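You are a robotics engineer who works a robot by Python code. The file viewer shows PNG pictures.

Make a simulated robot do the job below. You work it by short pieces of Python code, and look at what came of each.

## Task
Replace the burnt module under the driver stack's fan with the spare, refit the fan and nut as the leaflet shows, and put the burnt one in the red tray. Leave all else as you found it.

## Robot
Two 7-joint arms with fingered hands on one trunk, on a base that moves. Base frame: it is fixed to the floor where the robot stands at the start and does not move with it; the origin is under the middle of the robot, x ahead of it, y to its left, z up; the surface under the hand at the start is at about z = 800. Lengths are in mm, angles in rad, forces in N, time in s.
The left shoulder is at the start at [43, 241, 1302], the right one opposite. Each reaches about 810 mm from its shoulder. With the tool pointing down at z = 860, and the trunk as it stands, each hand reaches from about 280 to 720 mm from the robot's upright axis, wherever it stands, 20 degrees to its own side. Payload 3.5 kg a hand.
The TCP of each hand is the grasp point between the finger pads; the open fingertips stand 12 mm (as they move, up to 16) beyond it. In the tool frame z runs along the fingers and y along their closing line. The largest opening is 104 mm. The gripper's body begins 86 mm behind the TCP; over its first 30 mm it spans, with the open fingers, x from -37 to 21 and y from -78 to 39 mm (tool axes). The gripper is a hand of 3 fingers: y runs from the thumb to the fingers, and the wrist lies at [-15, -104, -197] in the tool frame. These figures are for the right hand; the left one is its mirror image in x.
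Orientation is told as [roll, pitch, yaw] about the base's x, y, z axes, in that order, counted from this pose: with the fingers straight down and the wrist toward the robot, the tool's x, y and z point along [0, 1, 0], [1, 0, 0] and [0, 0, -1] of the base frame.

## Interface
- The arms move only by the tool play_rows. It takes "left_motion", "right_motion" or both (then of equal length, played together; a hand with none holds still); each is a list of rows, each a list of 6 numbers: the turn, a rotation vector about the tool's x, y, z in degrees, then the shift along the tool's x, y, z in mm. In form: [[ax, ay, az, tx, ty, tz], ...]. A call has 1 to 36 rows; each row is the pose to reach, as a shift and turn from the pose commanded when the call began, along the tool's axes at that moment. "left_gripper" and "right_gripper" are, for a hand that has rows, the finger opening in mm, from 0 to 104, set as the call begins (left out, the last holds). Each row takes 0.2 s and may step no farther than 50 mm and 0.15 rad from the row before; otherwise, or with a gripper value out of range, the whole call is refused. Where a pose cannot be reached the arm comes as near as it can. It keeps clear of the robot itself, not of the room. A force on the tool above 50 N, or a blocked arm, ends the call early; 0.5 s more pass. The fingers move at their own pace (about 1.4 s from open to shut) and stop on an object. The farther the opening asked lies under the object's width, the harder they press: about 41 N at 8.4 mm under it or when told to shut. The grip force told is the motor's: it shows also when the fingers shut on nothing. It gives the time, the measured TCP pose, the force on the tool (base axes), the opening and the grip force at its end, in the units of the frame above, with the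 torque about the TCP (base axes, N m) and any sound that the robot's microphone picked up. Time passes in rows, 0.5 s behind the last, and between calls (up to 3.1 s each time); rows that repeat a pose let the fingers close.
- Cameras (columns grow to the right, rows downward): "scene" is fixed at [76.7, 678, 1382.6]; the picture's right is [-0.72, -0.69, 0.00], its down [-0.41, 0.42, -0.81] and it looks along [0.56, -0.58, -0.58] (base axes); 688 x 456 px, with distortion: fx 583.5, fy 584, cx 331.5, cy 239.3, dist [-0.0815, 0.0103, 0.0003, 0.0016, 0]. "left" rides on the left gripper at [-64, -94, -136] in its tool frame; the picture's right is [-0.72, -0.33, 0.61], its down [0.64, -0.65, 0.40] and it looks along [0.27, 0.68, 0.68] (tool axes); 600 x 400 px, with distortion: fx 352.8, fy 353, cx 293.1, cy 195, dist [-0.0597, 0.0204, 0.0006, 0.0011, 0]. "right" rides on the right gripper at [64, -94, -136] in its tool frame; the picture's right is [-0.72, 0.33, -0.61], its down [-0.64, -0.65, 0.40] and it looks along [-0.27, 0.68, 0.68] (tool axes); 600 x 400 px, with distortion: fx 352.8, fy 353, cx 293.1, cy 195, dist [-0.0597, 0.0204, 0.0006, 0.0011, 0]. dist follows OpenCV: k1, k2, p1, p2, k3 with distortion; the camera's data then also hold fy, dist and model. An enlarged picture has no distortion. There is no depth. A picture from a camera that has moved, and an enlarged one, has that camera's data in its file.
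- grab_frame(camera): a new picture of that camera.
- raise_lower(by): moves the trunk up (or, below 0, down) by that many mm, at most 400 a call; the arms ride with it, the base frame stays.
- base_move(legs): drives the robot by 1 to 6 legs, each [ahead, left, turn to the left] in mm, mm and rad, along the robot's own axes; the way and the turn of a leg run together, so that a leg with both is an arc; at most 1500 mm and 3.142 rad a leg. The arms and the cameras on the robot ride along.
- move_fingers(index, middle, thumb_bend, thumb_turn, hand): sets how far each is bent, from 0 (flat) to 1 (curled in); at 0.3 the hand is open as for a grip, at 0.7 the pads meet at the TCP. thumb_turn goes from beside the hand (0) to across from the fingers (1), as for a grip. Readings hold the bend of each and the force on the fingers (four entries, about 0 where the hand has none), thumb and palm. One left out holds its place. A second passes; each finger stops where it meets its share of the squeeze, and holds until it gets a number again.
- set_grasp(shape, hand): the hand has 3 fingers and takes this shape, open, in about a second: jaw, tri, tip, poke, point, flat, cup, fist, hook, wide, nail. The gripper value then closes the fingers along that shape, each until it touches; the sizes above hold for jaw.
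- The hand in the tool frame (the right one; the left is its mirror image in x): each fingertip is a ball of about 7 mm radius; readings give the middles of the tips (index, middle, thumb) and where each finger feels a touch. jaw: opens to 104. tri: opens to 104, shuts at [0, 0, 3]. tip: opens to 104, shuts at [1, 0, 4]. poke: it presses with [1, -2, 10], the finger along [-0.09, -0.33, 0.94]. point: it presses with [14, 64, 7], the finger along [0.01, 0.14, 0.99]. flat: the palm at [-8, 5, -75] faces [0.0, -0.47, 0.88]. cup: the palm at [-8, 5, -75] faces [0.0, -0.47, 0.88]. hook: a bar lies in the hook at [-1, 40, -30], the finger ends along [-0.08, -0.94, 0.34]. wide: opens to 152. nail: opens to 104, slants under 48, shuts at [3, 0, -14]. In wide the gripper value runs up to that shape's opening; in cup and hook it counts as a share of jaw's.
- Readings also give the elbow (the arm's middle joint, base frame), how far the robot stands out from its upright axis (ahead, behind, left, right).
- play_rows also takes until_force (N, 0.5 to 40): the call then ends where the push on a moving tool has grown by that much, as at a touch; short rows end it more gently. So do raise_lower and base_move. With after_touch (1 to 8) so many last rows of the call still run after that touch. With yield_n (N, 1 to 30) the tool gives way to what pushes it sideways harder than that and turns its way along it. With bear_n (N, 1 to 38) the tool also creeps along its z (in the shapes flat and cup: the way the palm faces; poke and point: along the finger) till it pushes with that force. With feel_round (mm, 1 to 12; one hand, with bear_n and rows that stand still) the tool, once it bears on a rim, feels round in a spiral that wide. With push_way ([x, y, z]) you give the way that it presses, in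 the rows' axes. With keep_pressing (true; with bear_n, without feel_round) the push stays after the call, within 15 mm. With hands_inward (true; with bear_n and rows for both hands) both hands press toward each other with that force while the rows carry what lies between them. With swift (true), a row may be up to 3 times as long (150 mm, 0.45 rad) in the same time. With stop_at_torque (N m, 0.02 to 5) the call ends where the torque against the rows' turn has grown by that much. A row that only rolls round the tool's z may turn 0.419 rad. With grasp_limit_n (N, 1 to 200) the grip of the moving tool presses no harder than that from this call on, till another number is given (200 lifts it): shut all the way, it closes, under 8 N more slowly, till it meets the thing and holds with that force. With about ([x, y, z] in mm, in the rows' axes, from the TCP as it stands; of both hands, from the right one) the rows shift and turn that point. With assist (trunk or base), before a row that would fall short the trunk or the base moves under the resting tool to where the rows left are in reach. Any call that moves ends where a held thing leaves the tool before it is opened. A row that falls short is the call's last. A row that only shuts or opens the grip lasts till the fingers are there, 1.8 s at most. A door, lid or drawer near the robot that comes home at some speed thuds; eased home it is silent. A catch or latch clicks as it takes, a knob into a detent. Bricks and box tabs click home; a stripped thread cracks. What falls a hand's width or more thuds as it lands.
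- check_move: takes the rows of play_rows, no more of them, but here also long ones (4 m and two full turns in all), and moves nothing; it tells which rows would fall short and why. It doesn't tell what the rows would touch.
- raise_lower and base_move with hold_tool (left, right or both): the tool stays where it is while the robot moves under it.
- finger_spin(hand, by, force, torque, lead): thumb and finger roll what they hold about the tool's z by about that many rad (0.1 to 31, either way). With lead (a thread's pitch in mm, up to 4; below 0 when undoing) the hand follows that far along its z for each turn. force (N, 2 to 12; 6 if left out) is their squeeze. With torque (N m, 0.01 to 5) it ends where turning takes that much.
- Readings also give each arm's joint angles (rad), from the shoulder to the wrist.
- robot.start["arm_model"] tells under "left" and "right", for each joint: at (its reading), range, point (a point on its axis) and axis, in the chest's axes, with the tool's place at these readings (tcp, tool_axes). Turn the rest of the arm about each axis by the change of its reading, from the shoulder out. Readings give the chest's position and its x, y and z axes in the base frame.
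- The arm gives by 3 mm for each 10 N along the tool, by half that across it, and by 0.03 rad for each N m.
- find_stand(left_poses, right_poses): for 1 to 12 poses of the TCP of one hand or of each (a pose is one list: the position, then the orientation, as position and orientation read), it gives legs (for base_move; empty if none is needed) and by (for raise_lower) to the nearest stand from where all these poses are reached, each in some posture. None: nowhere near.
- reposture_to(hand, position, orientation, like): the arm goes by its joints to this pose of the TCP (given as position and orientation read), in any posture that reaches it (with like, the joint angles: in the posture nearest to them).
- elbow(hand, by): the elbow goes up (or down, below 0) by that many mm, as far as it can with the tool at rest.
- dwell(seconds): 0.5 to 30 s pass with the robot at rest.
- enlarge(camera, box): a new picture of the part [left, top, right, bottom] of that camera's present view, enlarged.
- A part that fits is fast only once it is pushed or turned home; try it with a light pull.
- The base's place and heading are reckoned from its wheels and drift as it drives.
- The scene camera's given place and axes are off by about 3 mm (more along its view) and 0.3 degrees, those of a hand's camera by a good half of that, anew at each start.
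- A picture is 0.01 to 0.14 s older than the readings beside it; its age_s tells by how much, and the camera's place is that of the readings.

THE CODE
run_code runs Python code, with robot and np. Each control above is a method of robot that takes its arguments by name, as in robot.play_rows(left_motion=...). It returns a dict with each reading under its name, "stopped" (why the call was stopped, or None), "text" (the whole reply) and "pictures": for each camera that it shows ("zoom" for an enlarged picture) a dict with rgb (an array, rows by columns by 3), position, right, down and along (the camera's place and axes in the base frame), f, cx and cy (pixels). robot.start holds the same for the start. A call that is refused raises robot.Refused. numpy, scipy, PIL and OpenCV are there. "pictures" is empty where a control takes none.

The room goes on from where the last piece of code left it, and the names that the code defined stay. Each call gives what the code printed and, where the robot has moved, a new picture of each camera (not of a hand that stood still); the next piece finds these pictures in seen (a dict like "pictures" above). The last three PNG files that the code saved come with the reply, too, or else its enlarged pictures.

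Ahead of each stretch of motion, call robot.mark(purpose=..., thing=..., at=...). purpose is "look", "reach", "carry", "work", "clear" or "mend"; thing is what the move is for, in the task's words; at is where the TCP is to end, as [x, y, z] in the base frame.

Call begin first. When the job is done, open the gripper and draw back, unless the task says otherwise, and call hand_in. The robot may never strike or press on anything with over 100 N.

Request:
begin()

```text
The code runs in /workdir/runs/start0.
clock: 0.0
left_position: [378.4, 157.3, 1036.8]
left_orientation: [-0.001, 0.002, -0.001]
left_force: [0.2, 0.4, 0.2]
left_moment: [0.01, -0.01, 0.0]
left_grip_width: 103.9
left_grasp_force: 0.0
left_shape: jaw
left_bend: [0.3, 0.3, 0.3, 0.97]
left_finger forces: [0.0, 0.0, 0.1, 0.0, 0.0, 0.0]
left_fingertips: [[-5.8, 58.1, 2.5], [10.6, 59.5, 3.5], [-0.1, -58.8, 2.5]]
left_joint angles: [0.258, 0.075, -0.344, 2.454, -0.093, -2.004, 0.304]
left_elbow: [128.5, 254.3, 1011.5]
right_position: [514.5, -235.1, 1012.8]
right_orientation: [-0.002, -0.001, 0.001]
right_force: [1.2, 0.9, 0.5]
right_moment: [0.01, 0.01, 0.01]
right_grip_width: 103.8
right_grasp_force: 0.1
right_shape: jaw
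right_bend: [0.3, 0.3, 0.3, 0.97]
right_finger forces: [0.0, 0.0, 0.0, 0.0, 0.1, 0.0]
right_fingertips: [[6.5, 57.1, 3.2], [-10.0, 58.5, 4.0], [-0.6, -59.1, 1.9]]
right_joint angles: [0.684, 0.67, -0.611, 1.925, 0.52, -1.489, 0.693]
right_elbow: [206.0, -416.5, 1114.0]
trunk travel left (down, up): [-397.0, 357.0]
robot x, y, heading: [1.7, 4.0, 0.004]
stands out: [591.0, 240.0, 316.0, 492.0]
chest position: [22.8, 0.1, 1302.6]
chest axes: [[0.998, 0.0, -0.063], [0.0, 1.0, 0.0], [0.063, 0.0, 0.998]]
at 0 s; pictures: scene, right, left
```

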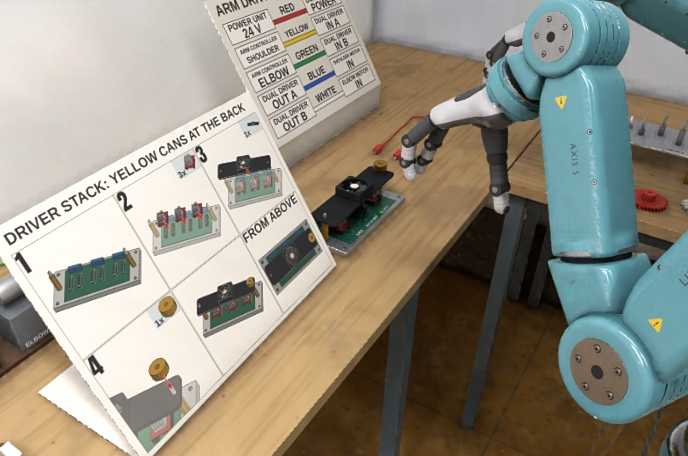

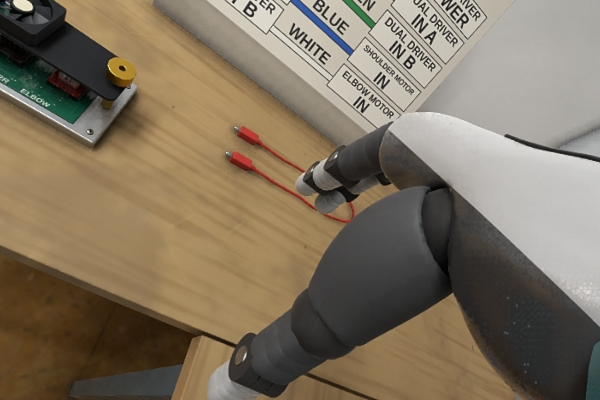

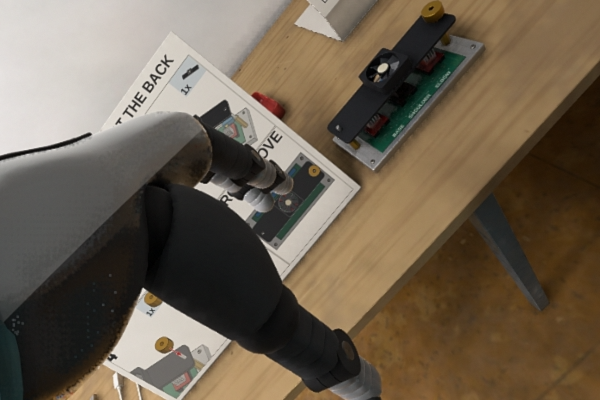

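```python
import numpy as np, cv2, json
from PIL import Image
print(robot.start.keys())
print(robot.start['arm_model'])
for k,p in robot.start['pictures'].items():
    print(k,{a:b for a,b in p.items() if a!='rgb'})
def save(p,name):
    Image.fromarray(np.asarray(p['rgb']).astype(np.uint8)).save(name)
r=robot.enlarge(camera='scene',box=[0,90,340,456]); print(r['text']); z=r['pictures']['zoom']; print(z['rgb'].shape); save(z,'a.png')
r=robot.enlarge(camera='scene',box=[300,150,420,270]); save(r['pictures']['zoom'],'b.png')
r=robot.enlarge(camera='left',box=[310,0,500,180]); save(r['pictures']['zoom'],'c.png')
```

```text
dict_keys(['stopped', 'text', 'clock', 'left_position', 'left_orientation', 'left_force', 'left_moment', 'left_grip_width', 'left_grasp_force', 'left_shape', 'left_bend', 'left_finger forces', 'left_fingertips', 'left_joint angles', 'left_elbow', 'right_position', 'right_orientation', 'right_force', 'right_moment', 'right_grip_width', 'right_grasp_force', 'right_shape', 'right_bend', 'right_finger forces', 'right_fingertips', 'right_joint angles', 'right_elbow', 'trunk travel left (down, up)', 'robot x, y, heading', 'stands out', 'chest position', 'chest axes', 'pictures', 'arm_model'])
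{'left': {'at': [0.25848, 0.07453, -0.34383, 2.45428, -0.09233, -2.00399, 0.30299], 'range': [[-1.15192, 2.96706], [-0.40143, 2.56563], [-2.56563, 2.56563], [0.03491, 2.51327], [-2.86234, 2.86234], [-2.00713, 2.00713], [-3.00197, 3.00197]], 'point': [[20.0, 173.5, 0.0], [20.0, 240.5, 0.0], [43.1, 247.3, -87.2], [123.2, 253.3, -284.6], [182.5, 223.1, -218.7], [255.3, 171.8, -51.6], [291.1, 171.8, -93.4]], 'axis': [[0.0, -1.0, 0.0], [0.9668, 0.0, 0.2556], [-0.2549, -0.0744, 0.9641], [-0.308, -0.9389, -0.1539], [-0.3845, 0.2708, -0.8825], [-0.2264, -0.9545, -0.1942], [-0.6509, -0.0001, 0.7592]], 'slides': [False, False, False, False, False, False, False], 'tcp': [371.9, 156.7, -241.9], 'tool_axes': [[-0.0001, 1.0, 0.0001], [0.998, 0.0001, 0.0629], [0.0629, 0.0001, -0.998]]}, 'right': {'at': [0.68365, 0.67038, -0.61017, 1.9251, 0.51958, -1.48946, 0.6922], 'range': [[-1.15192, 2.96706], [-0.40143, 2.56563], [-2.56563, 2.56563], [0.03491, 2.51327], [-2.86234, 2.86234], [-2.00713, 2.00713], [-3.00197, 3.00197]], 'point': [[20.0, -173.5, 0.0], [20.0, -240.5, 0.0], [64.8, -296.7, -55.0], [194.0, -415.0, -176.3], [272.5, -370.6, -151.3], [392.7, -250.0, -68.5], [428.5, -250.0, -110.2]], 'axis': [[0.0, -1.0, 0.0], [-0.7752, 0.0, -0.6317], [0.4949, -0.6213, -0.6074], [0.1226, -0.6421, 0.7567], [0.6351, 0.6367, 0.4374], [0.4851, -0.7694, 0.4156], [0.6507, 0.0, -0.7594]], 'slides': [False, False, False, False, False, False, False], 'tcp': [509.3, -235.0, -258.8], 'tool_axes': [[-0.0006, 1.0, -0.0004], [0.998, 0.0006, 0.0627], [0.0627, -0.0004, -0.998]]}}
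scene {'position': array([  76.7,  678. , 1382.6]), 'right': array([-0.7197, -0.6943,  0.    ]), 'down': array([-0.4056,  0.4204, -0.8117]), 'along': array([ 0.5636, -0.5841, -0.5841]), 'f': 583.5, 'cx': 331.5, 'cy': 239.3, 'fy': 584.0, 'dist': array([-0.0815,  0.0103,  0.0003,  0.0016,  0.    ]), 'model': 'radial', 'age_s': 0.034}
right {'position': array([ 420.2, -169. , 1148. ]), 'right': array([ 0.3269, -0.718 ,  0.6145]), 'down': array([-0.6519, -0.6421, -0.4034]), 'along': array([ 0.6842, -0.2688, -0.678 ]), 'f': 352.8, 'cx': 293.1, 'cy': 195.0, 'fy': 353.0, 'dist': array([-0.0597,  0.0204,  0.0006,  0.0011,  0.    ]), 'model': 'radial', 'age_s': 0.037}
left {'position': array([ 285.3,   93.2, 1174.3]), 'right': array([-0.3277, -0.719 , -0.6129]), 'down': array([-0.6527,  0.6413, -0.4033]), 'along': array([ 0.683 ,  0.2679, -0.6795]), 'f': 352.8, 'cx': 293.1, 'cy': 195.0, 'fy': 353.0, 'dist': array([-0.0597,  0.0204,  0.0006,  0.0011,  0.    ]), 'model': 'radial', 'age_s': 0.029}
1.19 times; it has an f, cx and cy of its own
(452, 688, 3)
at 0 s; pictures: a.png, b.png, c.png
```

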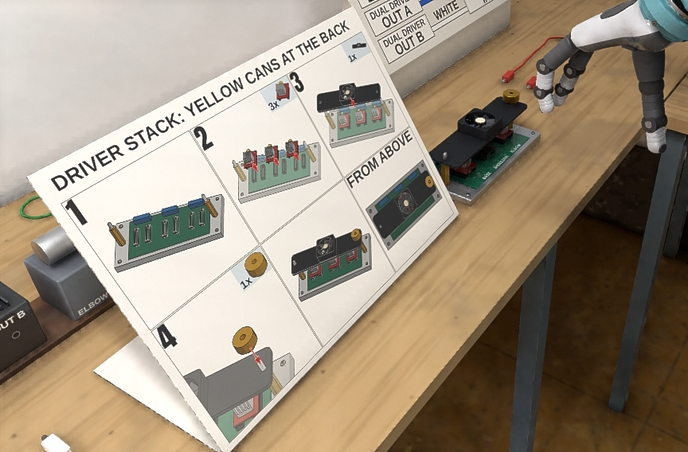

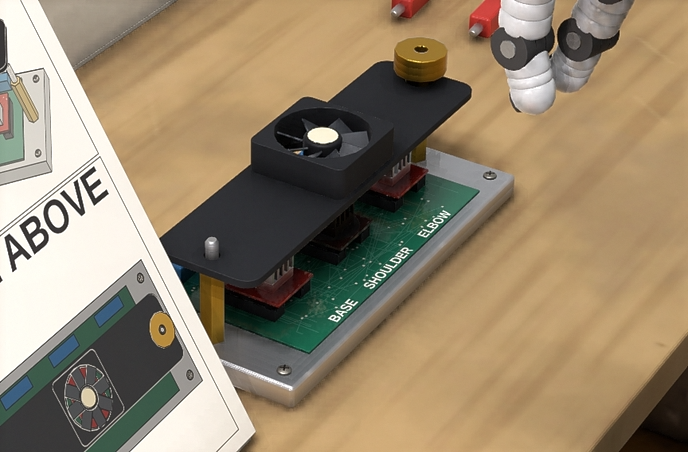

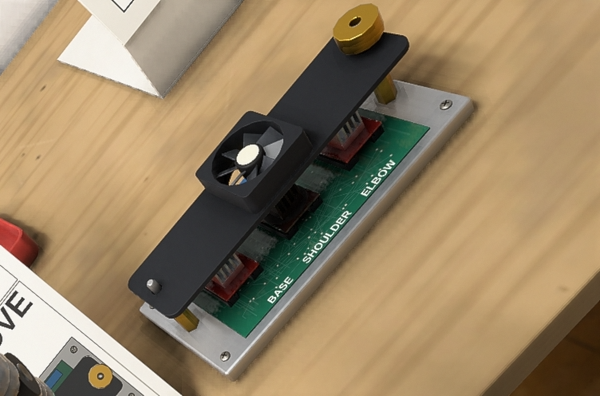

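```python
r=robot.enlarge(camera='scene',box=[130,140,240,260]); save(r['pictures']['zoom'],'a.png')
r=robot.enlarge(camera='scene',box=[200,105,300,215]); save(r['pictures']['zoom'],'b.png')
r=robot.enlarge(camera='scene',box=[180,210,330,350]); save(r['pictures']['zoom'],'c.png')
```

```text
at 0 s; pictures: a.png, b.png, c.png
```

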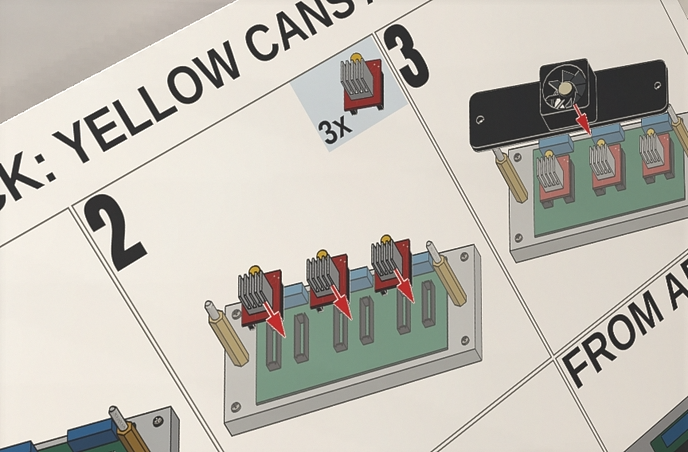

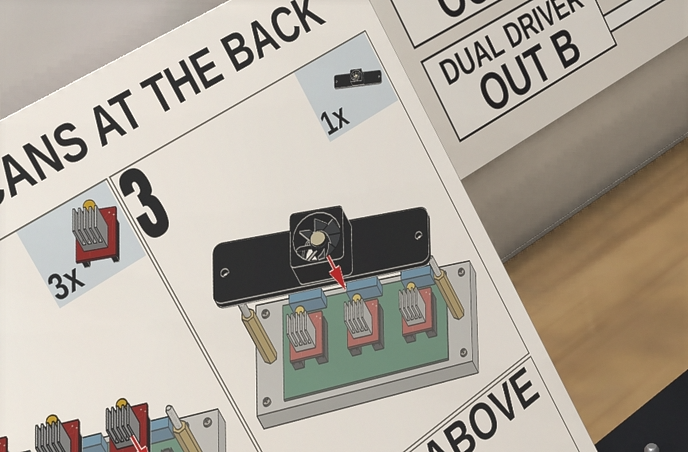

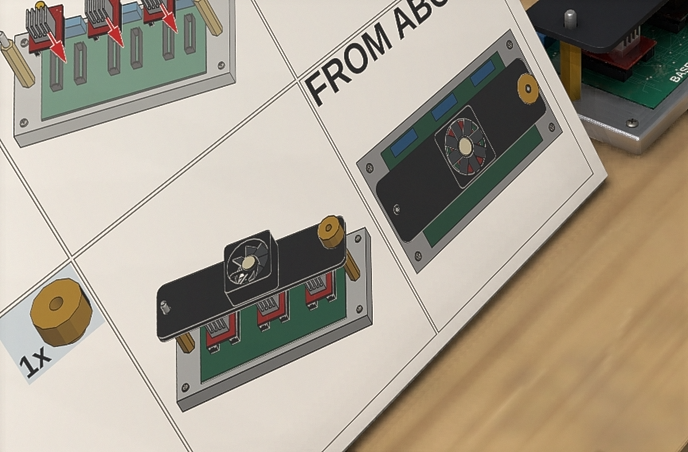

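```python
r=robot.enlarge(camera='scene',box=[90,290,220,456]); save(r['pictures']['zoom'],'a.png')
r=robot.enlarge(camera='scene',box=[30,230,160,330]); save(r['pictures']['zoom'],'b.png')
r=robot.enlarge(camera='left',box=[210,60,330,160]); save(r['pictures']['zoom'],'c.png')
```

```text
at 0 s; pictures: a.png, b.png, c.png
```

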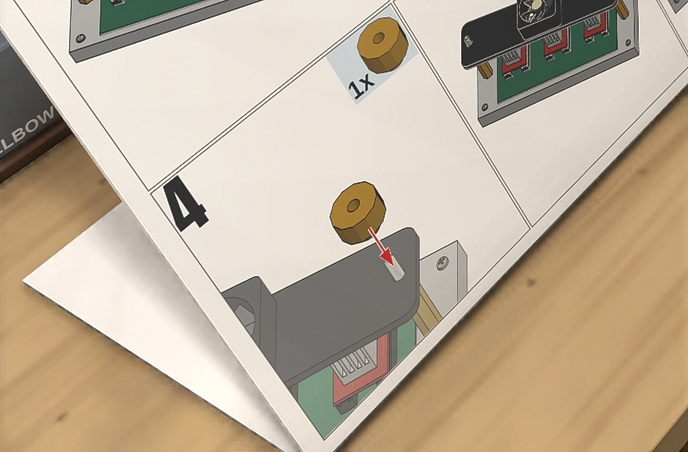

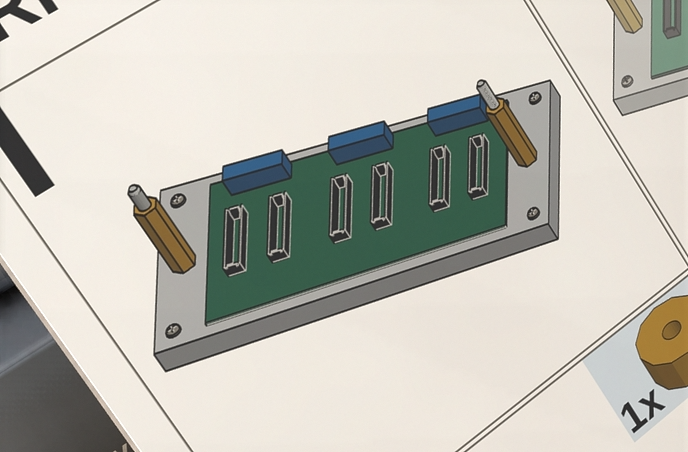

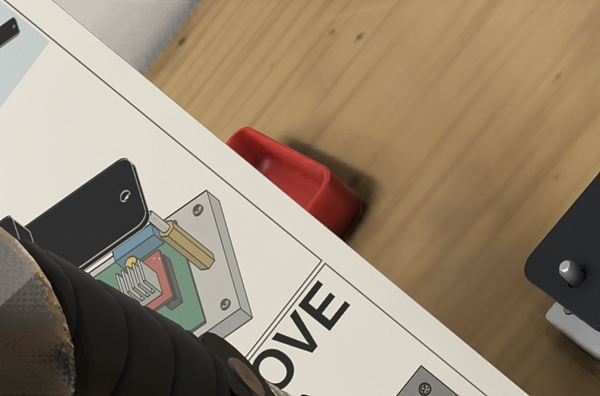

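```python
r=robot.enlarge(camera='scene',box=[560,60,688,260]); save(r['pictures']['zoom'],'a.png')
r=robot.enlarge(camera='scene',box=[200,0,460,180]); save(r['pictures']['zoom'],'b.png')
r=robot.enlarge(camera='right',box=[0,0,200,160]); save(r['pictures']['zoom'],'c.png')
```

```text
at 0 s; pictures: a.png, b.png, c.png
```

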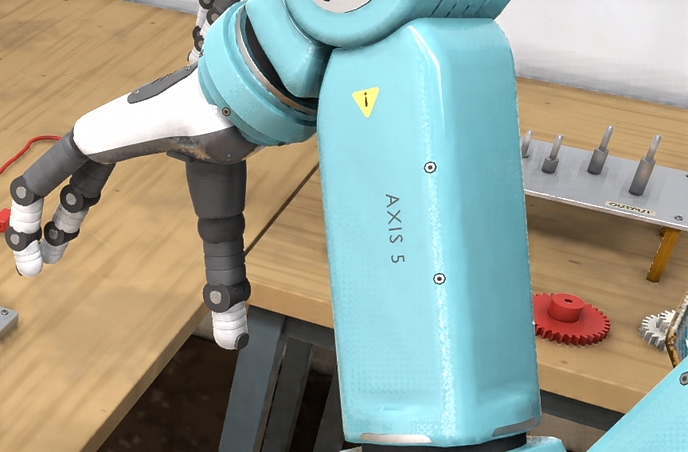

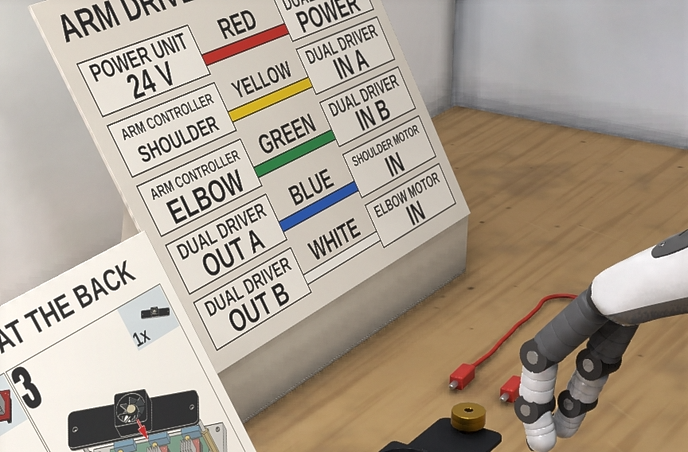

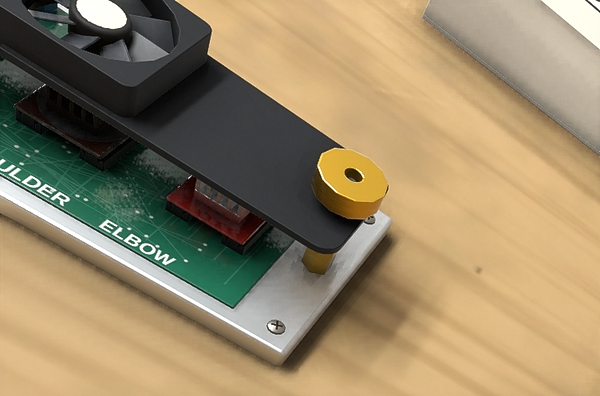

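```python
from scipy.spatial.transform import Rotation as Rot
from scipy.optimize import least_squares
np.set_printoptions(precision=2,suppress=True,linewidth=150)
def K(p): return np.array([[p['f'],0,p['cx']],[0,p.get('fy',p['f']),p['cy']],[0,0,1.]])
def Rc(p): return np.array([p['right'],p['down'],p['along']],float)
def ray(p,u,v):
    d=p.get('dist',None)
    if d is not None:
        xy=cv2.undistortPoints(np.array([[[u,v]]],float),K(p),np.array(d,float))[0,0]
    else: xy=np.array([(u-p['cx'])/p['f'],(v-p['cy'])/p.get('fy',p['f'])])
    r=Rc(p).T@np.array([xy[0],xy[1],1]); return np.array(p['position'],float),r/np.linalg.norm(r)
def proj(p,X):
    X=np.atleast_2d(np.array(X,float)); c=(X-p['position'])@Rc(p).T
    d=p.get('dist',None)
    uv,_=cv2.projectPoints(c,np.zeros(3),np.zeros(3),K(p),np.array(d,float) if d is not None else None)
    return uv[:,0,:]
def atz(p,u,v,z):
    o,r=ray(p,u,v); return o+r*(z-o[2])/r[2]
def tri(*obs):
    A=np.zeros((3,3));b=np.zeros(3);rs=[]
    for p,u,v in obs:
        o,r=ray(p,u,v);M=np.eye(3)-np.outer(r,r);A+=M;b+=M@o;rs.append((o,M))
    X=np.linalg.solve(A,b); return X,np.array([np.linalg.norm(M@(X-o)) for o,M in rs])
def zoom(cam,box,name=None):
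    p=robot.enlarge(camera=cam,box=[int(b) for b in box])['pictures']['zoom']
    if name: save(p,name)
    return p
S0=zoom('scene',[300,150,420,270]); L0=zoom('left',[310,0,500,180]); R0=zoom('right',[0,0,200,160])
print({a:b for a,b in S0.items() if a!='rgb'})
print('nut top',tri((S0,421,48),(L0,355,21),(R0,353,175)))
print('fan hub',tri((S0,322,135),(L0,248,155),(R0,88,13)))
print('screw FR',tri((S0,490,175),(L0,446,104),(R0,276,326)))
print('screw FL',tri((S0,284,370),(L0,225,356)))
print('pin L top',tri((S0,212,240),(L0,151,283)))
```

```text
{'position': array([  76.7,  678. , 1382.6]), 'right': array([-0.72, -0.69,  0.  ]), 'down': array([-0.41,  0.42, -0.81]), 'along': array([ 0.56, -0.58, -0.58]), 'f': 2194.7, 'cx': 236.6, 'cy': 336.6, 'age_s': 0.034}
nut top (array([668.78, -63.26, 875.23]), array([0.7 , 0.93, 0.46]))
fan hub (array([649.03,  27.93, 872.67]), array([0.73, 1.05, 1.7 ]))
screw FR (array([630.77, -74.85, 814.74]), array([1.18, 1.04, 0.62]))
screw FL (array([593.5 , 113.46, 815.  ]), array([0.84, 0.84]))
pin L top (array([632.87, 117.07, 865.76]), array([0.38, 0.38]))
at 0 s; pictures: 014_zoom.png, 015_zoom.png, 016_zoom.png
```

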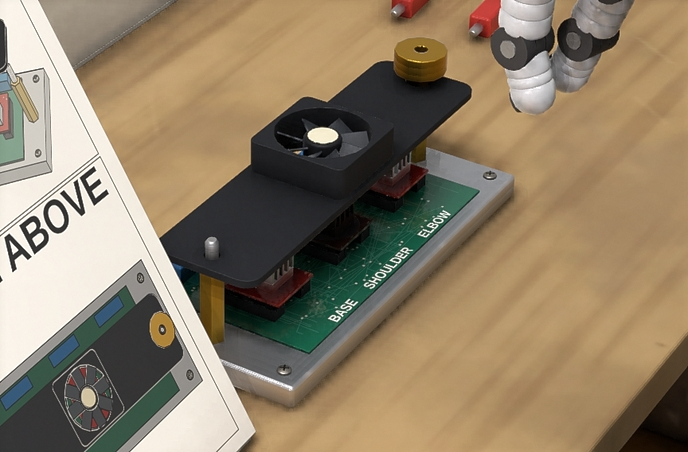

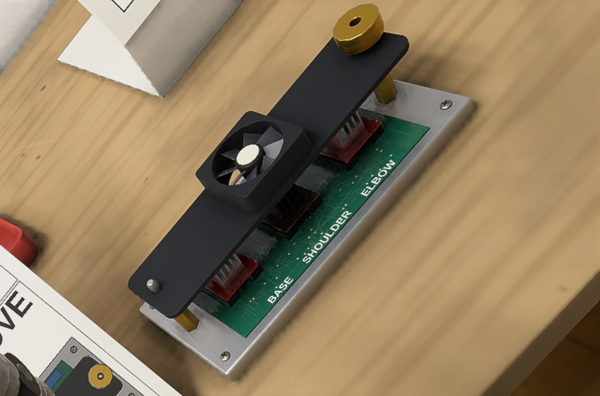

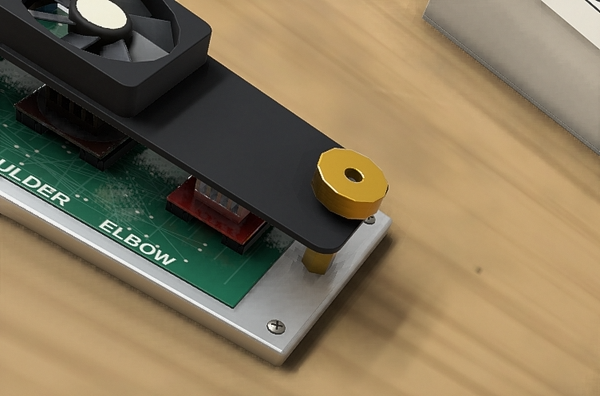

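```python
S=robot.grab_frame(camera='scene')['pictures']['scene']; L=robot.grab_frame(camera='left')['pictures']['left']; R=robot.grab_frame(camera='right')['pictures']['right']
S00,L00,R00=S,L,R
print('leaflet top right',tri((S,251,88),(L,172,32)))
print('leaflet bottom right',tri((S,336,265),(L,360,187)))
print('leaflet bottom left',atz(S,135,470,800))
print('tray',atz(L,283,106,810),atz(L,256,92,825),atz(L,279,103,825))
print('table edge',atz(S,250,456,800),atz(S,500,190,800),atz(L,600,65,800),atz(L,360,335,800),atz(R,0,245,800),atz(R,200,330,800))
print('sign corner',atz(L,342,41,800),atz(L,296,22,800),atz(R,156,7,800),atz(R,355,142,800))
print('plugs',atz(R,247,134,805),atz(R,240,160,805))
print('plate corner bottom',tri((S0,291,408),(L0,230,380)),tri((S0,514,195),(L0,476,113),(R0,283,366)))
big=lambda p,s=2: cv2.resize(np.asarray(p['rgb']).astype(np.uint8),None,fx=s,fy=s,interpolation=cv2.INTER_CUBIC)
Image.fromarray(big(S)).save('a.png');Image.fromarray(big(L)).save('b.png');Image.fromarray(big(R)).save('c.png')
```

```text
leaflet top right (array([ 720.72,  178.28, 1068.56]), array([2.46, 2.46]))
leaflet bottom right (array([579.84, 147.45, 807.46]), array([1.42, 1.42]))
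leaflet bottom left [490.57 566.57 800.  ]
tray [843.56 175.36 810.  ] [925.54 202.84 825.  ] [836.73 175.18 825.  ]
table edge [412.9  463.37 800.  ] [ 516.66 -251.18  800.  ] [ 506.59 -124.31  800.  ] [425.48 244.43 800.  ] [504.51 -98.61 800.  ] [ 540.25 -282.39  800.  ]
sign corner [875.2  19.2 800. ] [1062.6    49.28  800.  ] [870.78  13.42 800.  ] [ 994.27 -372.95  800.  ]
plugs [ 795.94 -200.53  805.  ] [ 748.67 -214.36  805.  ]
plate corner bottom (array([583.32, 120.77, 804.83]), array([1.97, 1.97])) (array([624.19, -85.67, 800.94]), array([2.07, 1.8 , 2.2 ]))
at 0 s; pictures: a.png, b.png, c.png
```

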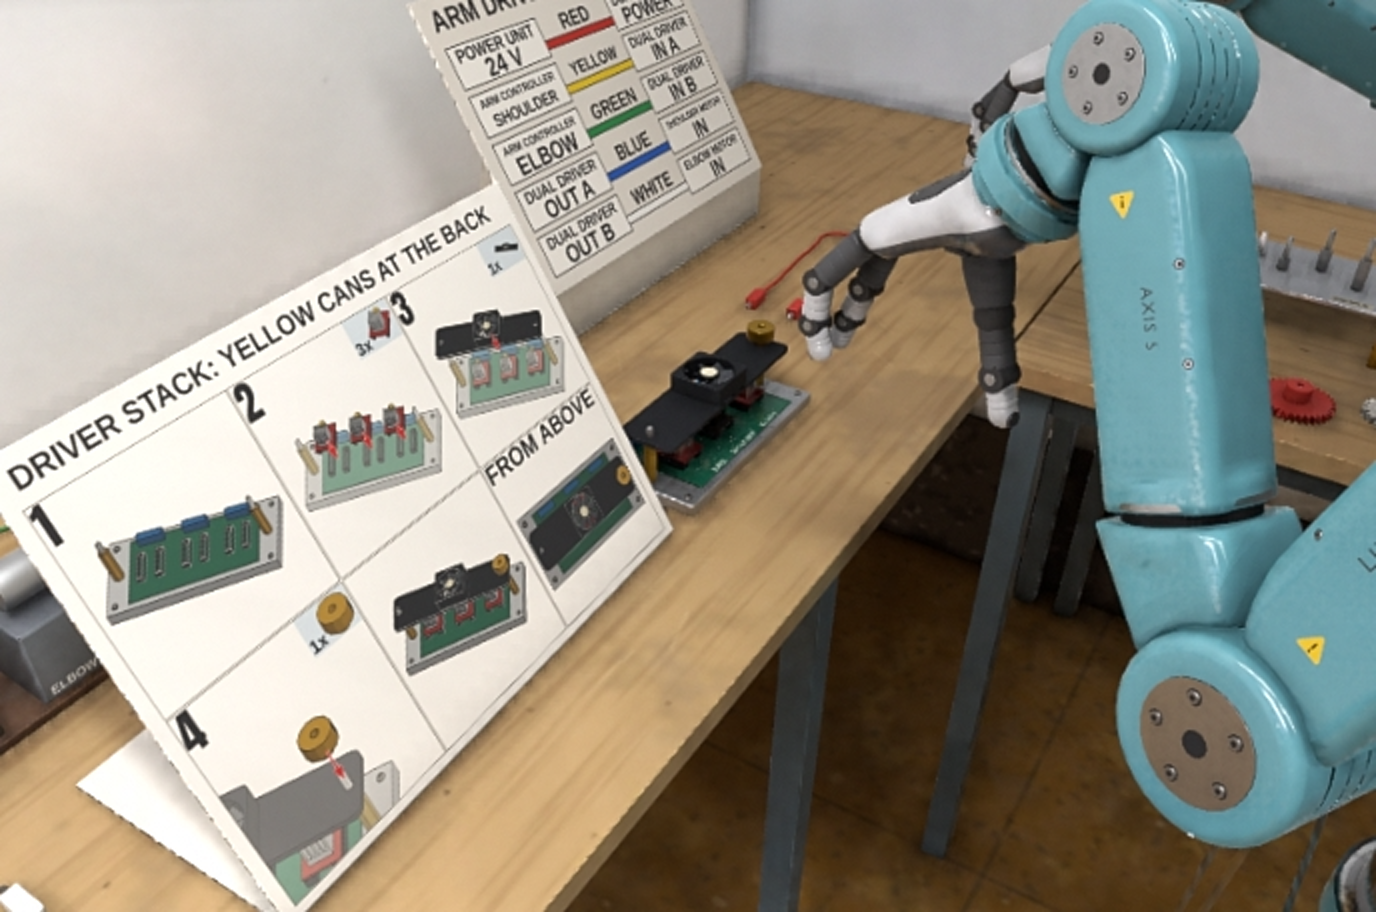

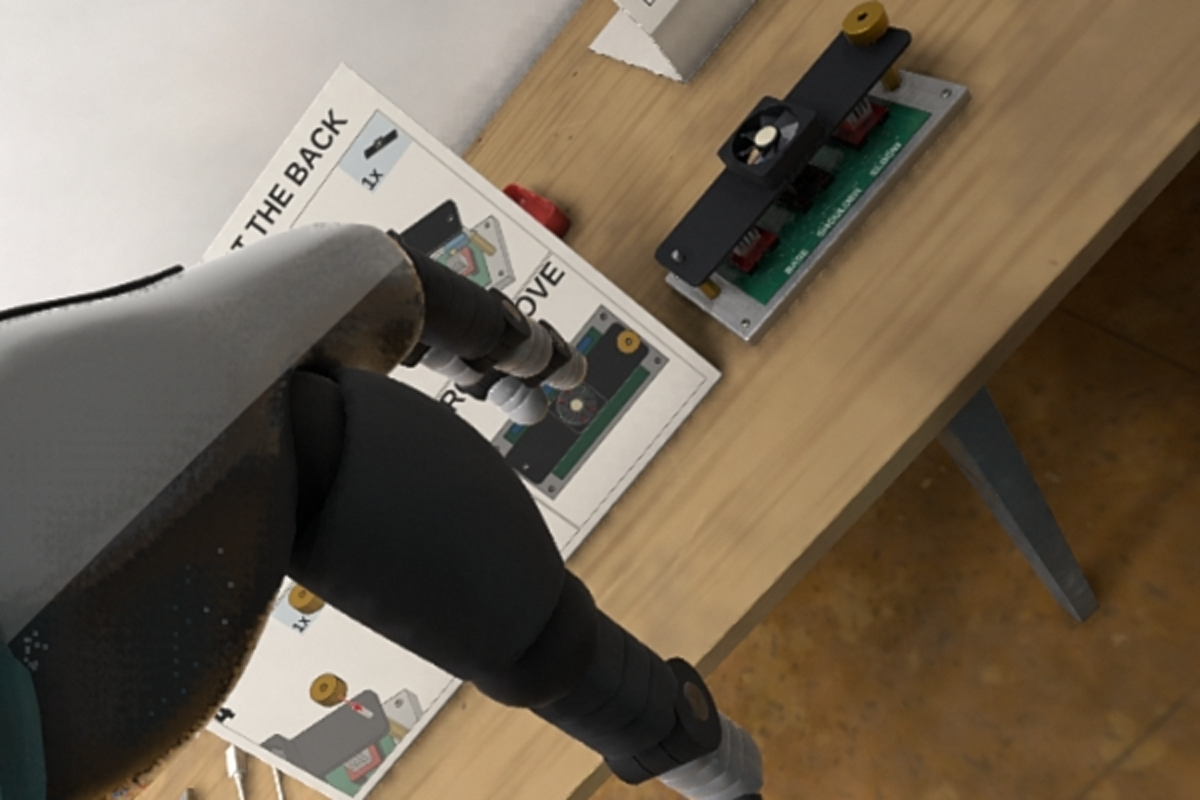

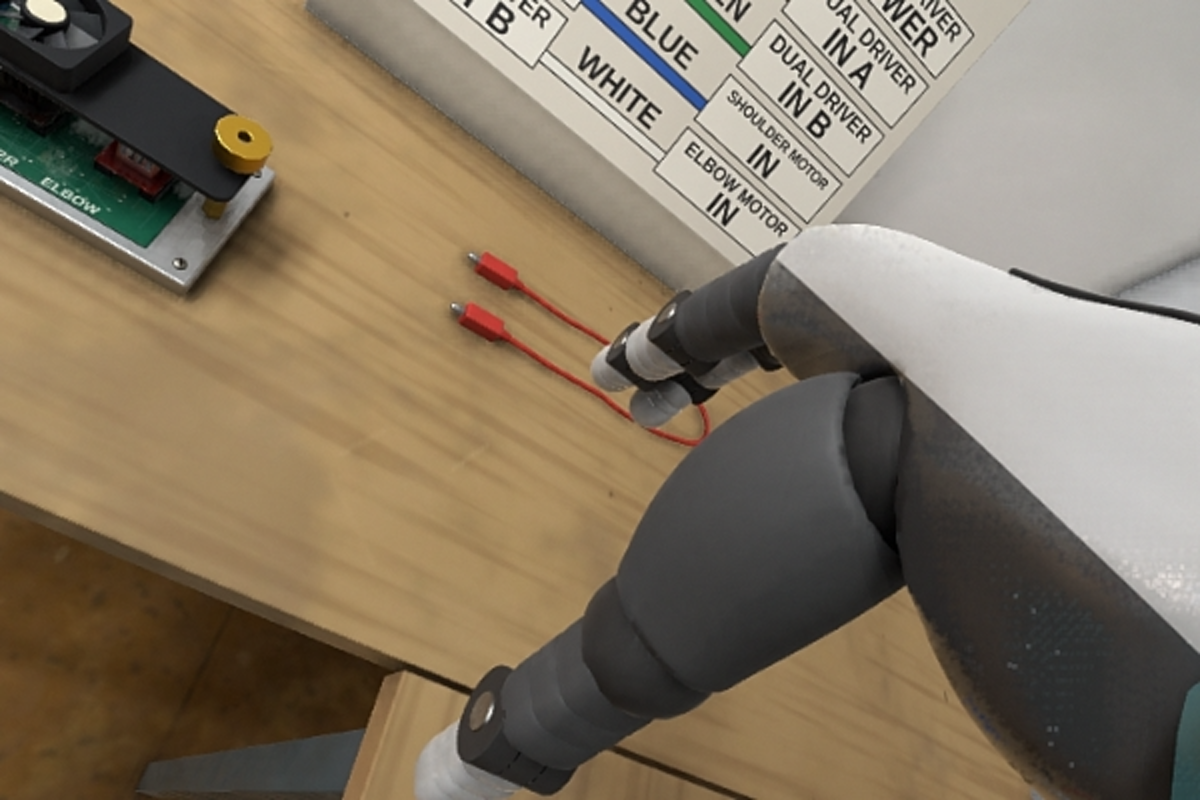

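```python
def ortho(p,xr,yr,z,s=1.0):
    xs=np.arange(xr[1],xr[0],-1/s); ys=np.arange(yr[1],yr[0],-1/s)
    X,Y=np.meshgrid(xs,ys,indexing='ij'); P=np.stack([X,Y,np.full_like(X,z)],-1).reshape(-1,3)
    c=(P-p['position'])@Rc(p).T
    x=c[:,0]/c[:,2];y=c[:,1]/c[:,2];r2=x*x+y*y
    bad=(c[:,2]<=0)|(r2>1.6)
    if p.get('dist') is not None:
        k1,k2,p1,p2,k3=p['dist'];g=1+k1*r2+k2*r2*r2
        x,y=x*g+2*p1*x*y+p2*(r2+2*x*x),y*g+p1*(r2+2*y*y)+2*p2*x*y
    u=x*p['f']+p['cx'];v=y*p.get('fy',p['f'])+p['cy'];u[bad]=-10
    return cv2.remap(np.asarray(p['rgb']).astype(np.uint8),u.reshape(X.shape).astype(np.float32),v.reshape(X.shape).astype(np.float32),cv2.INTER_CUBIC)
def grid(im,xr,yr,s,step):
    im=im.copy()
    for x in np.arange(np.ceil(xr[0]/step)*step,xr[1],step):
        v=int(round((xr[1]-x)*s)); cv2.line(im,(0,v),(im.shape[1],v),(0,255,255),1); cv2.putText(im,str(int(x)),(2,v-2),0,0.4,(0,0,255),1)
    for y in np.arange(np.ceil(yr[0]/step)*step,yr[1],step):
        u=int(round((yr[1]-y)*s)); cv2.line(im,(u,0),(u,im.shape[0]),(0,255,255),1); cv2.putText(im,str(int(y)),(u+2,12),0,0.4,(0,0,255),1)
    return im
xr=(200,1200);yr=(-800,800)
for p,n in ((S,'a'),(L,'b'),(R,'c')):
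    Image.fromarray(grid(ortho(p,xr,yr,800,0.7),xr,yr,0.7,100)).save(n+'.png')
```

```text
at 0 s; pictures: a.png, b.png, c.png
```

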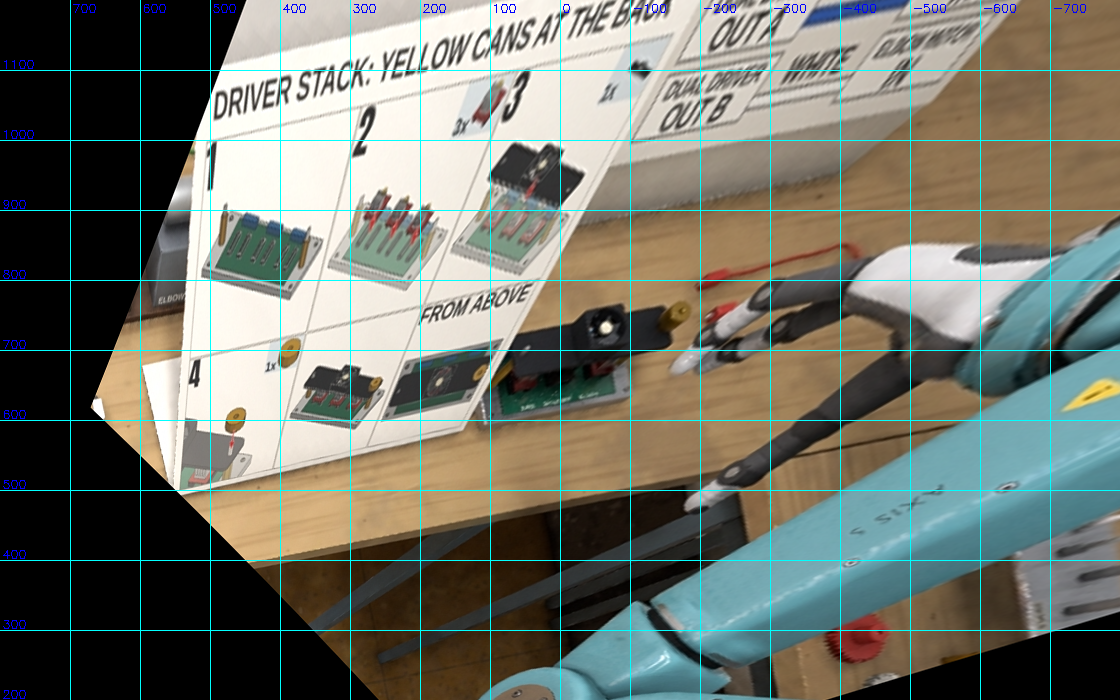

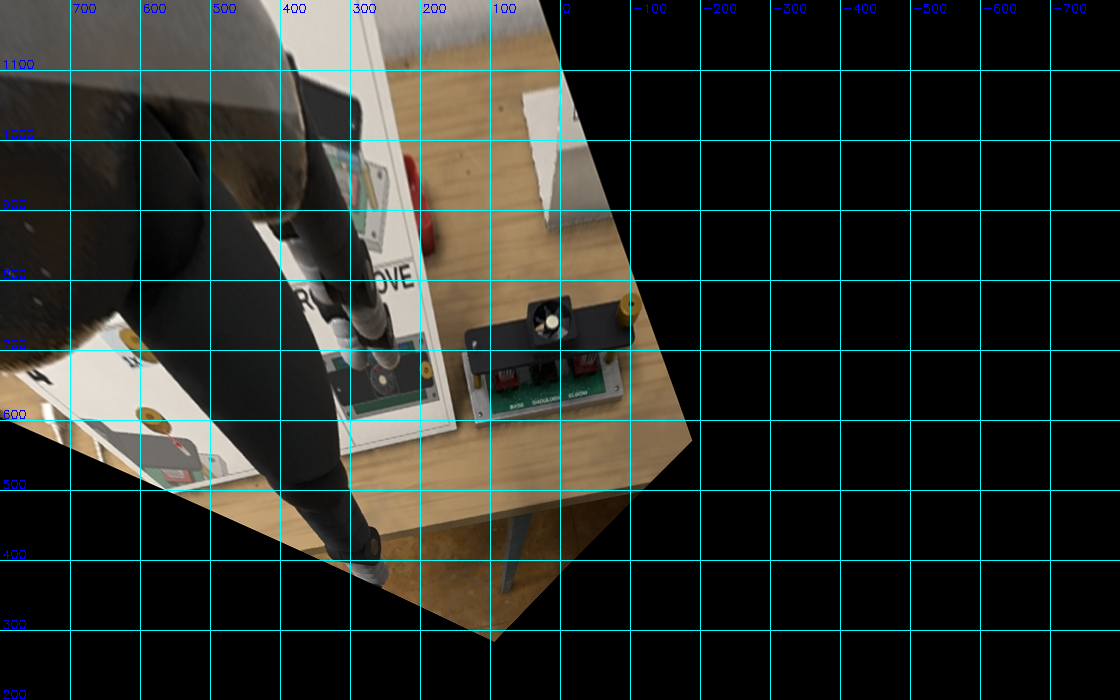

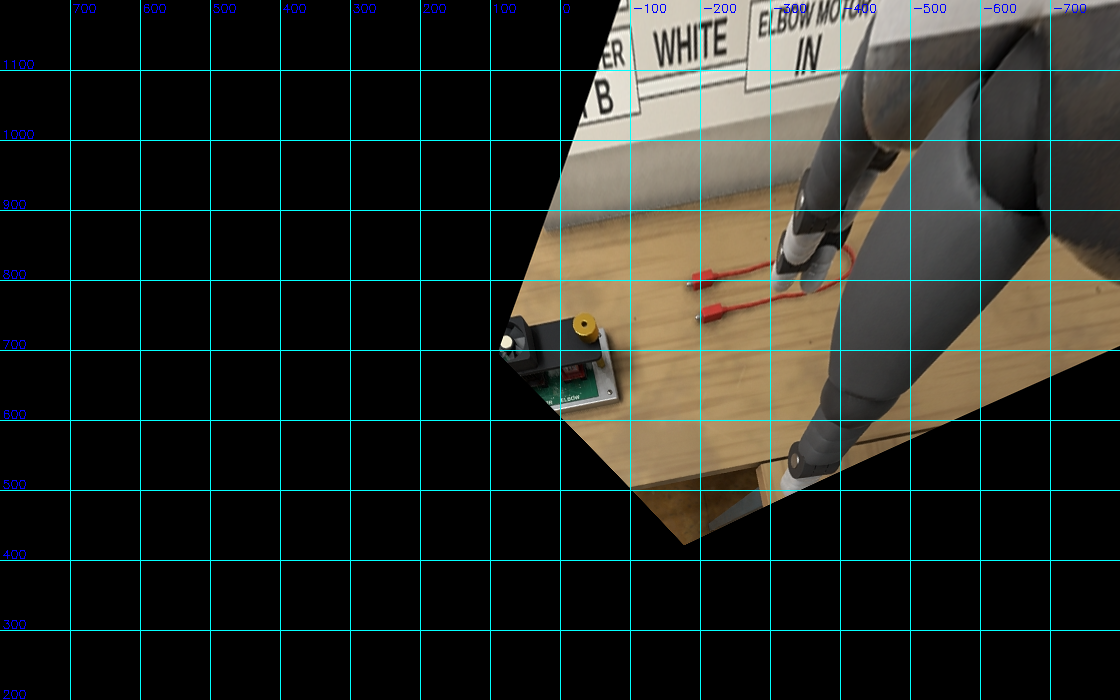

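```python
print('leg foot',atz(L,542,308,0),atz(L,548,302,0),atz(L,535,300,0))
print('leg top',tri((S,403,300),(L,480,208)))
print('other leg foot',atz(S,467,427,0),atz(S,512,299,0),atz(S,533,306,0))
def fs(poses):
    r=robot.find_stand(right_poses=poses); print(r['text'])
nut=[668.8,-63.3,868]
for yaw in (0.2,0.8,1.2,1.77):
    print(yaw); fs([nut+[0,0,yaw]])
fs([[650,27,840,0,0,1.77]])
fs([[650,27,840,0,0,1.77],nut+[0,0,1.0],[880,230,850,0,0,1.0]])
fs([[650,27,840,0,0,1.77],nut+[0,0,1.0],[880,230,850,0,0,1.77]])
fs([[650,27,840,0,0,0.2],nut+[0,0,0.2],[880,230,850,0,0,0.6]])
```

```text
leg foot [501.07  53.58   0.  ] [505.48  31.39   0.  ] [526.49  53.03   0.  ]
leg top (array([507.19,  51.04, 711.75]), array([3.49, 3.49]))
other leg foot [ 505.03 -317.05    0.  ] [ 693.   -889.77    0.  ] [ 619.51 -908.42    0.  ]
0.2
legs: []
by: -300.0
0.8
legs: [[75.0, 0.0, 0.0]]
by: -200.0
1.2
legs: [[150.0, 0.0, 0.0]]
by: -100.0
1.77
legs: [[150.0, 0.0, 0.0]]
by: -200.0
legs: [[150.0, 75.0, 0.0]]
by: -200.0
legs: [[225.0, 225.0, 0.0], [0.0, 0.0, 0.262]]
by: -200.0
legs: [[300.0, 300.0, 0.0], [0.0, 0.0, 0.524]]
by: -100.0
legs: [[300.0, 300.0, 0.0]]
by: -100.0
at 0 s; pictures: scene
```

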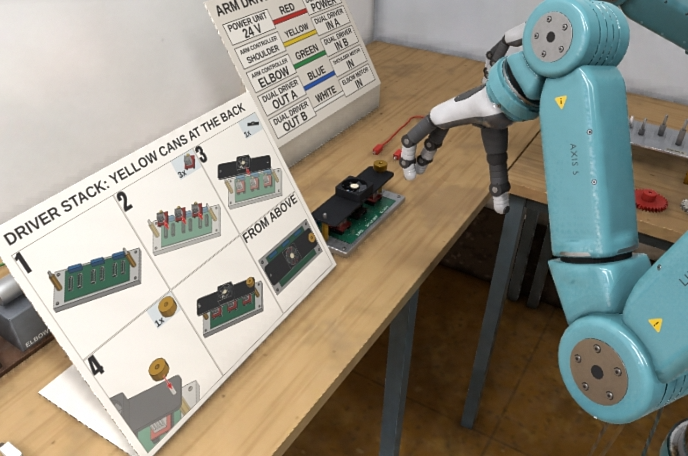

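```python
R0m=np.array([[0,1,0],[1,0,0],[0,0,-1.]]).T
def Rt(o): return Rot.from_euler('xyz',o).as_matrix()@R0m
def ori(Rm): return Rot.from_matrix(Rm@R0m.T).as_euler('xyz')
st=dict(robot.start)
def upd(r):
    for k,v in r.items():
        if k not in('pictures','text'): st[k]=v
    return r
def pose(h='right'): return np.array(st[h+'_position'],float),Rt(st[h+'_orientation'])
def show(h='right'):
    print('t',st['clock'],'stopped',st['stopped'])
    for k in ('position','orientation','force','moment','grip_width','grasp_force','finger forces','fingertips','joint angles','elbow'):
        print(' ',h,k,st[h+'_'+k])
def torows(poses,h='right',ref=None):
    p0,Q0=ref if ref is not None else pose(h)
    return [list(np.round(np.r_[np.degrees(Rot.from_matrix(Q0.T@Q).as_rotvec()),Q0.T@(p-p0)],3)) for p,Q in poses]
from scipy.interpolate import PchipInterpolator
def path(way,h='right',vmax=40,wmax=0.12,n=None,start=None,blend=25):
    """way: list of (pos,rpy or R); smooth path with eased speed, corners rounded"""
    p0,Q0=start if start is not None else pose(h)
    P=[p0];Qs=[Q0]
    for p,o in way:
        P.append(np.array(p,float)); Qs.append(Qs[-1] if o is None else (np.array(o) if np.ndim(o)==2 else Rt(o)))
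    V=[np.r_[p,Rot.from_matrix(Q@Q0.T).as_rotvec()*vmax/wmax] for p,Q in zip(P,Qs)]
    pts=[V[0]]
    for i in range(1,len(V)-1):
        a,b,c=V[i-1],V[i],V[i+1]; la=np.linalg.norm(b-a); lc=np.linalg.norm(c-b)
        s=b+(a-b)*min(0.45,blend/max(la,1e-6)); e=b+(c-b)*min(0.45,blend/max(lc,1e-6))
        for t in np.linspace(0,1,9): pts.append((1-t)**2*s+2*t*(1-t)*b+t*t*e)
    pts.append(V[-1]); pts=np.array(pts)
    d=np.diff(pts,axis=0); seg=np.maximum(np.linalg.norm(d[:,:3],axis=1),np.linalg.norm(d[:,3:],axis=1))+1e-9
    s=np.r_[0,np.cumsum(seg)]
    if n is None: n=max(2,int(np.ceil(s[-1]/vmax*1.34)))
    tt=np.linspace(0,1,401); v=np.minimum(1,np.minimum(tt,1-tt)/0.25); c=np.cumsum(v); c=(c-c[0])/(c[-1]-c[0])
    out=[]
    for i in range(1,n+1):
        si=np.interp(i/n,tt,c)*s[-1]; x=np.array([np.interp(si,s,pts[:,k]) for k in range(6)])
        out.append((x[:3],Rot.from_rotvec(x[3:]*wmax/vmax).as_matrix()@Q0))
    return out
def go(way,h='right',grip=None,vmax=40,wmax=0.12,n=None,blend=25,hold=0,check=False,**kw):
    ps=path(way,h,vmax,wmax,n,blend=blend); ps+= [ps[-1]]*hold
    rows=torows(ps,h)
    if check: 
        r=robot.check_move(**{h+'_motion':rows}); print(len(rows),r['text']); return r
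    a={h+'_motion':rows}
    if grip is not None: a[h+'_gripper']=grip
    return upd(robot.play_rows(**a,**kw))
go([([535,-150,1015],[0,0,1.1])],check=True)
```

```text
13 every row is in reach
right fingertips at the last pose, as now bent (base frame): [[556.0, -95.0, 1012.0], [572.0, -102.0, 1011.0], [508.0, -202.0, 1013.0]]
at 0 s; pictures: scene
```

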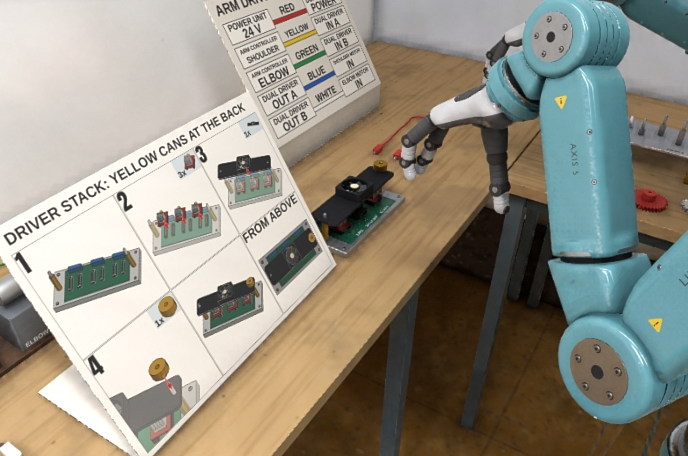

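```python
robot.mark(purpose='reach',thing='nut',at=[535,-150,1015])
r=go([([535,-150,1015],[0,0,1.1])]); show()
```

```text
t 3.0 stopped None
  right position [535.3, -150.3, 1015.0]
  right orientation [0.004, 0.003, 1.102]
  right force [0.1, 0.3, 0.2]
  right moment [-0.01, -0.01, 0.01]
  right grip_width 103.8
  right grasp_force 0.0
  right finger forces [0.0, 0.1, 0.0, 0.1, 0.0, 0.0]
  right fingertips [[6.5, 57.1, 3.2], [-10.0, 58.5, 4.0], [-0.6, -59.1, 1.9]]
  right joint angles [0.935, 0.534, -0.724, 1.473, 1.23, -1.316, -0.518]
  right elbow [260.7, -379.4, 1144.0]
at 3 s; pictures: scene, right
```

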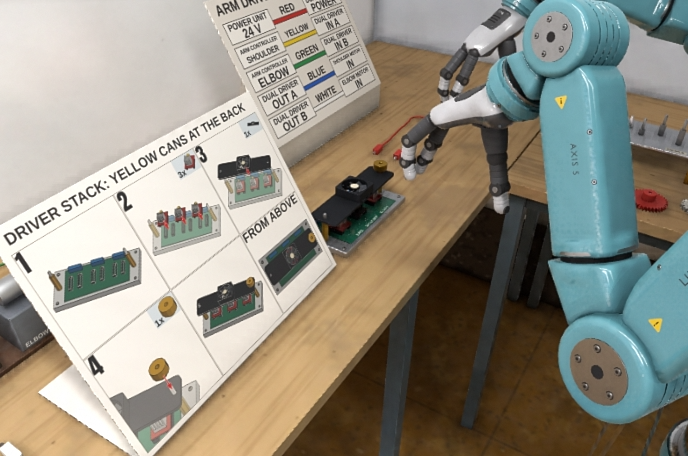

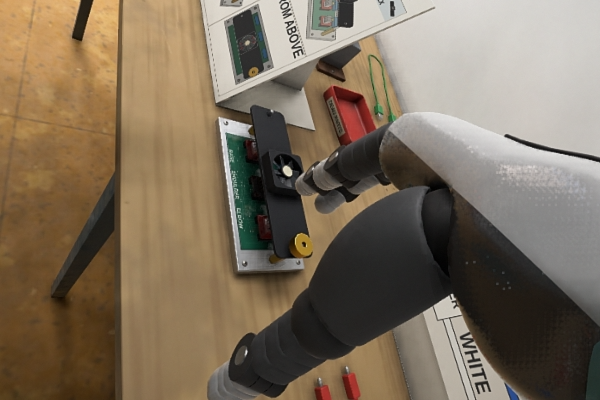

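```python
R1=robot.grab_frame(camera='right')['pictures']['right']
R1a=zoom('right',[270,30,430,170],'a.png'); R1b=zoom('right',[190,95,340,285],'b.png')
xr=(300,1200);yr=(-400,800)
Image.fromarray(grid(ortho(R1,xr,yr,800,0.9),xr,yr,0.9,100)).save('c.png')
```

```text
at 3 s; pictures: a.png, b.png, c.png
```

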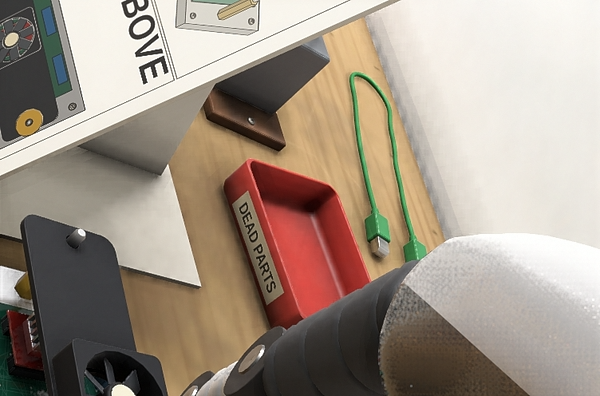

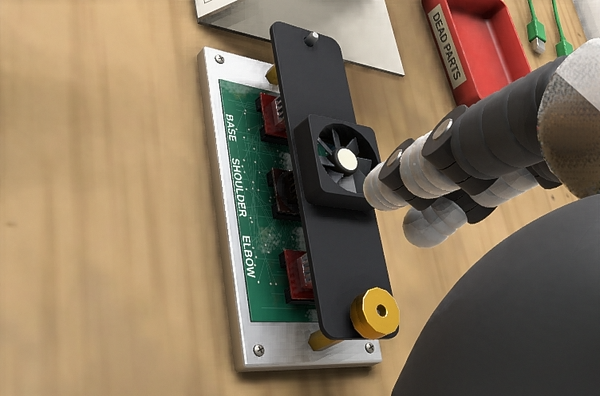

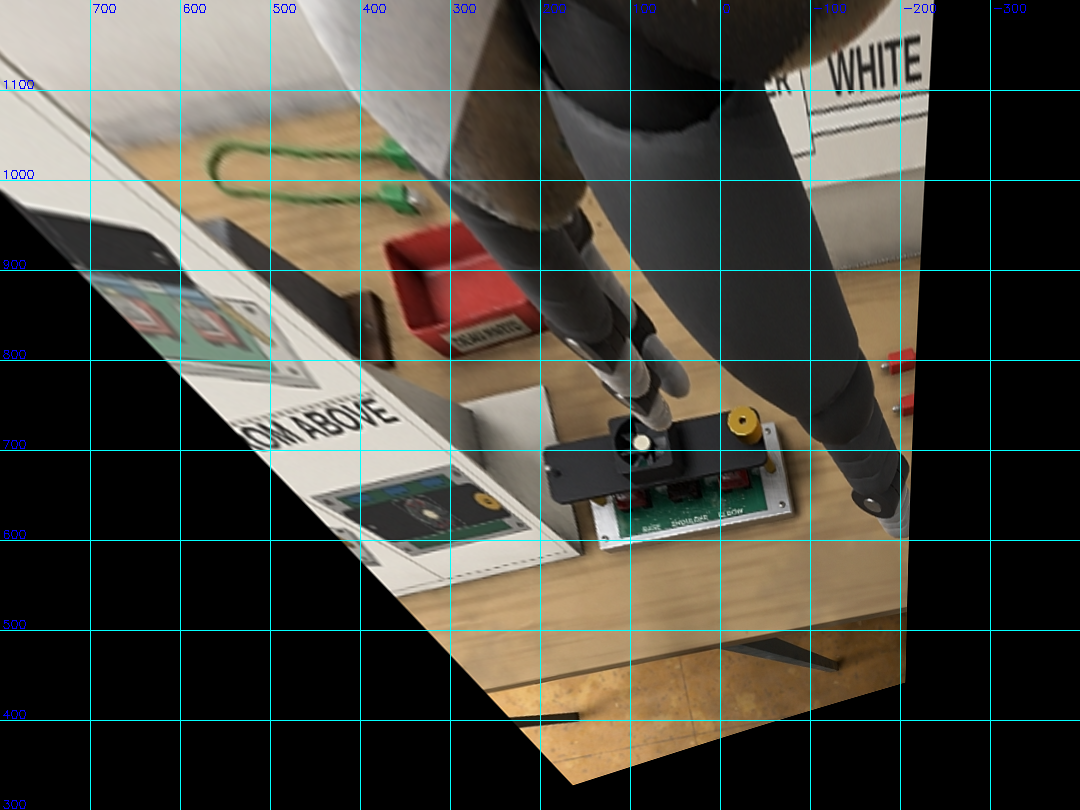

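```python
zoom('scene',[0,240,130,456],'a.png'); zoom('scene',[600,80,688,260],'b.png'); zoom('left',[30,320,190,400],'c.png')
```

```text
at 3 s; pictures: a.png, b.png, c.png
```

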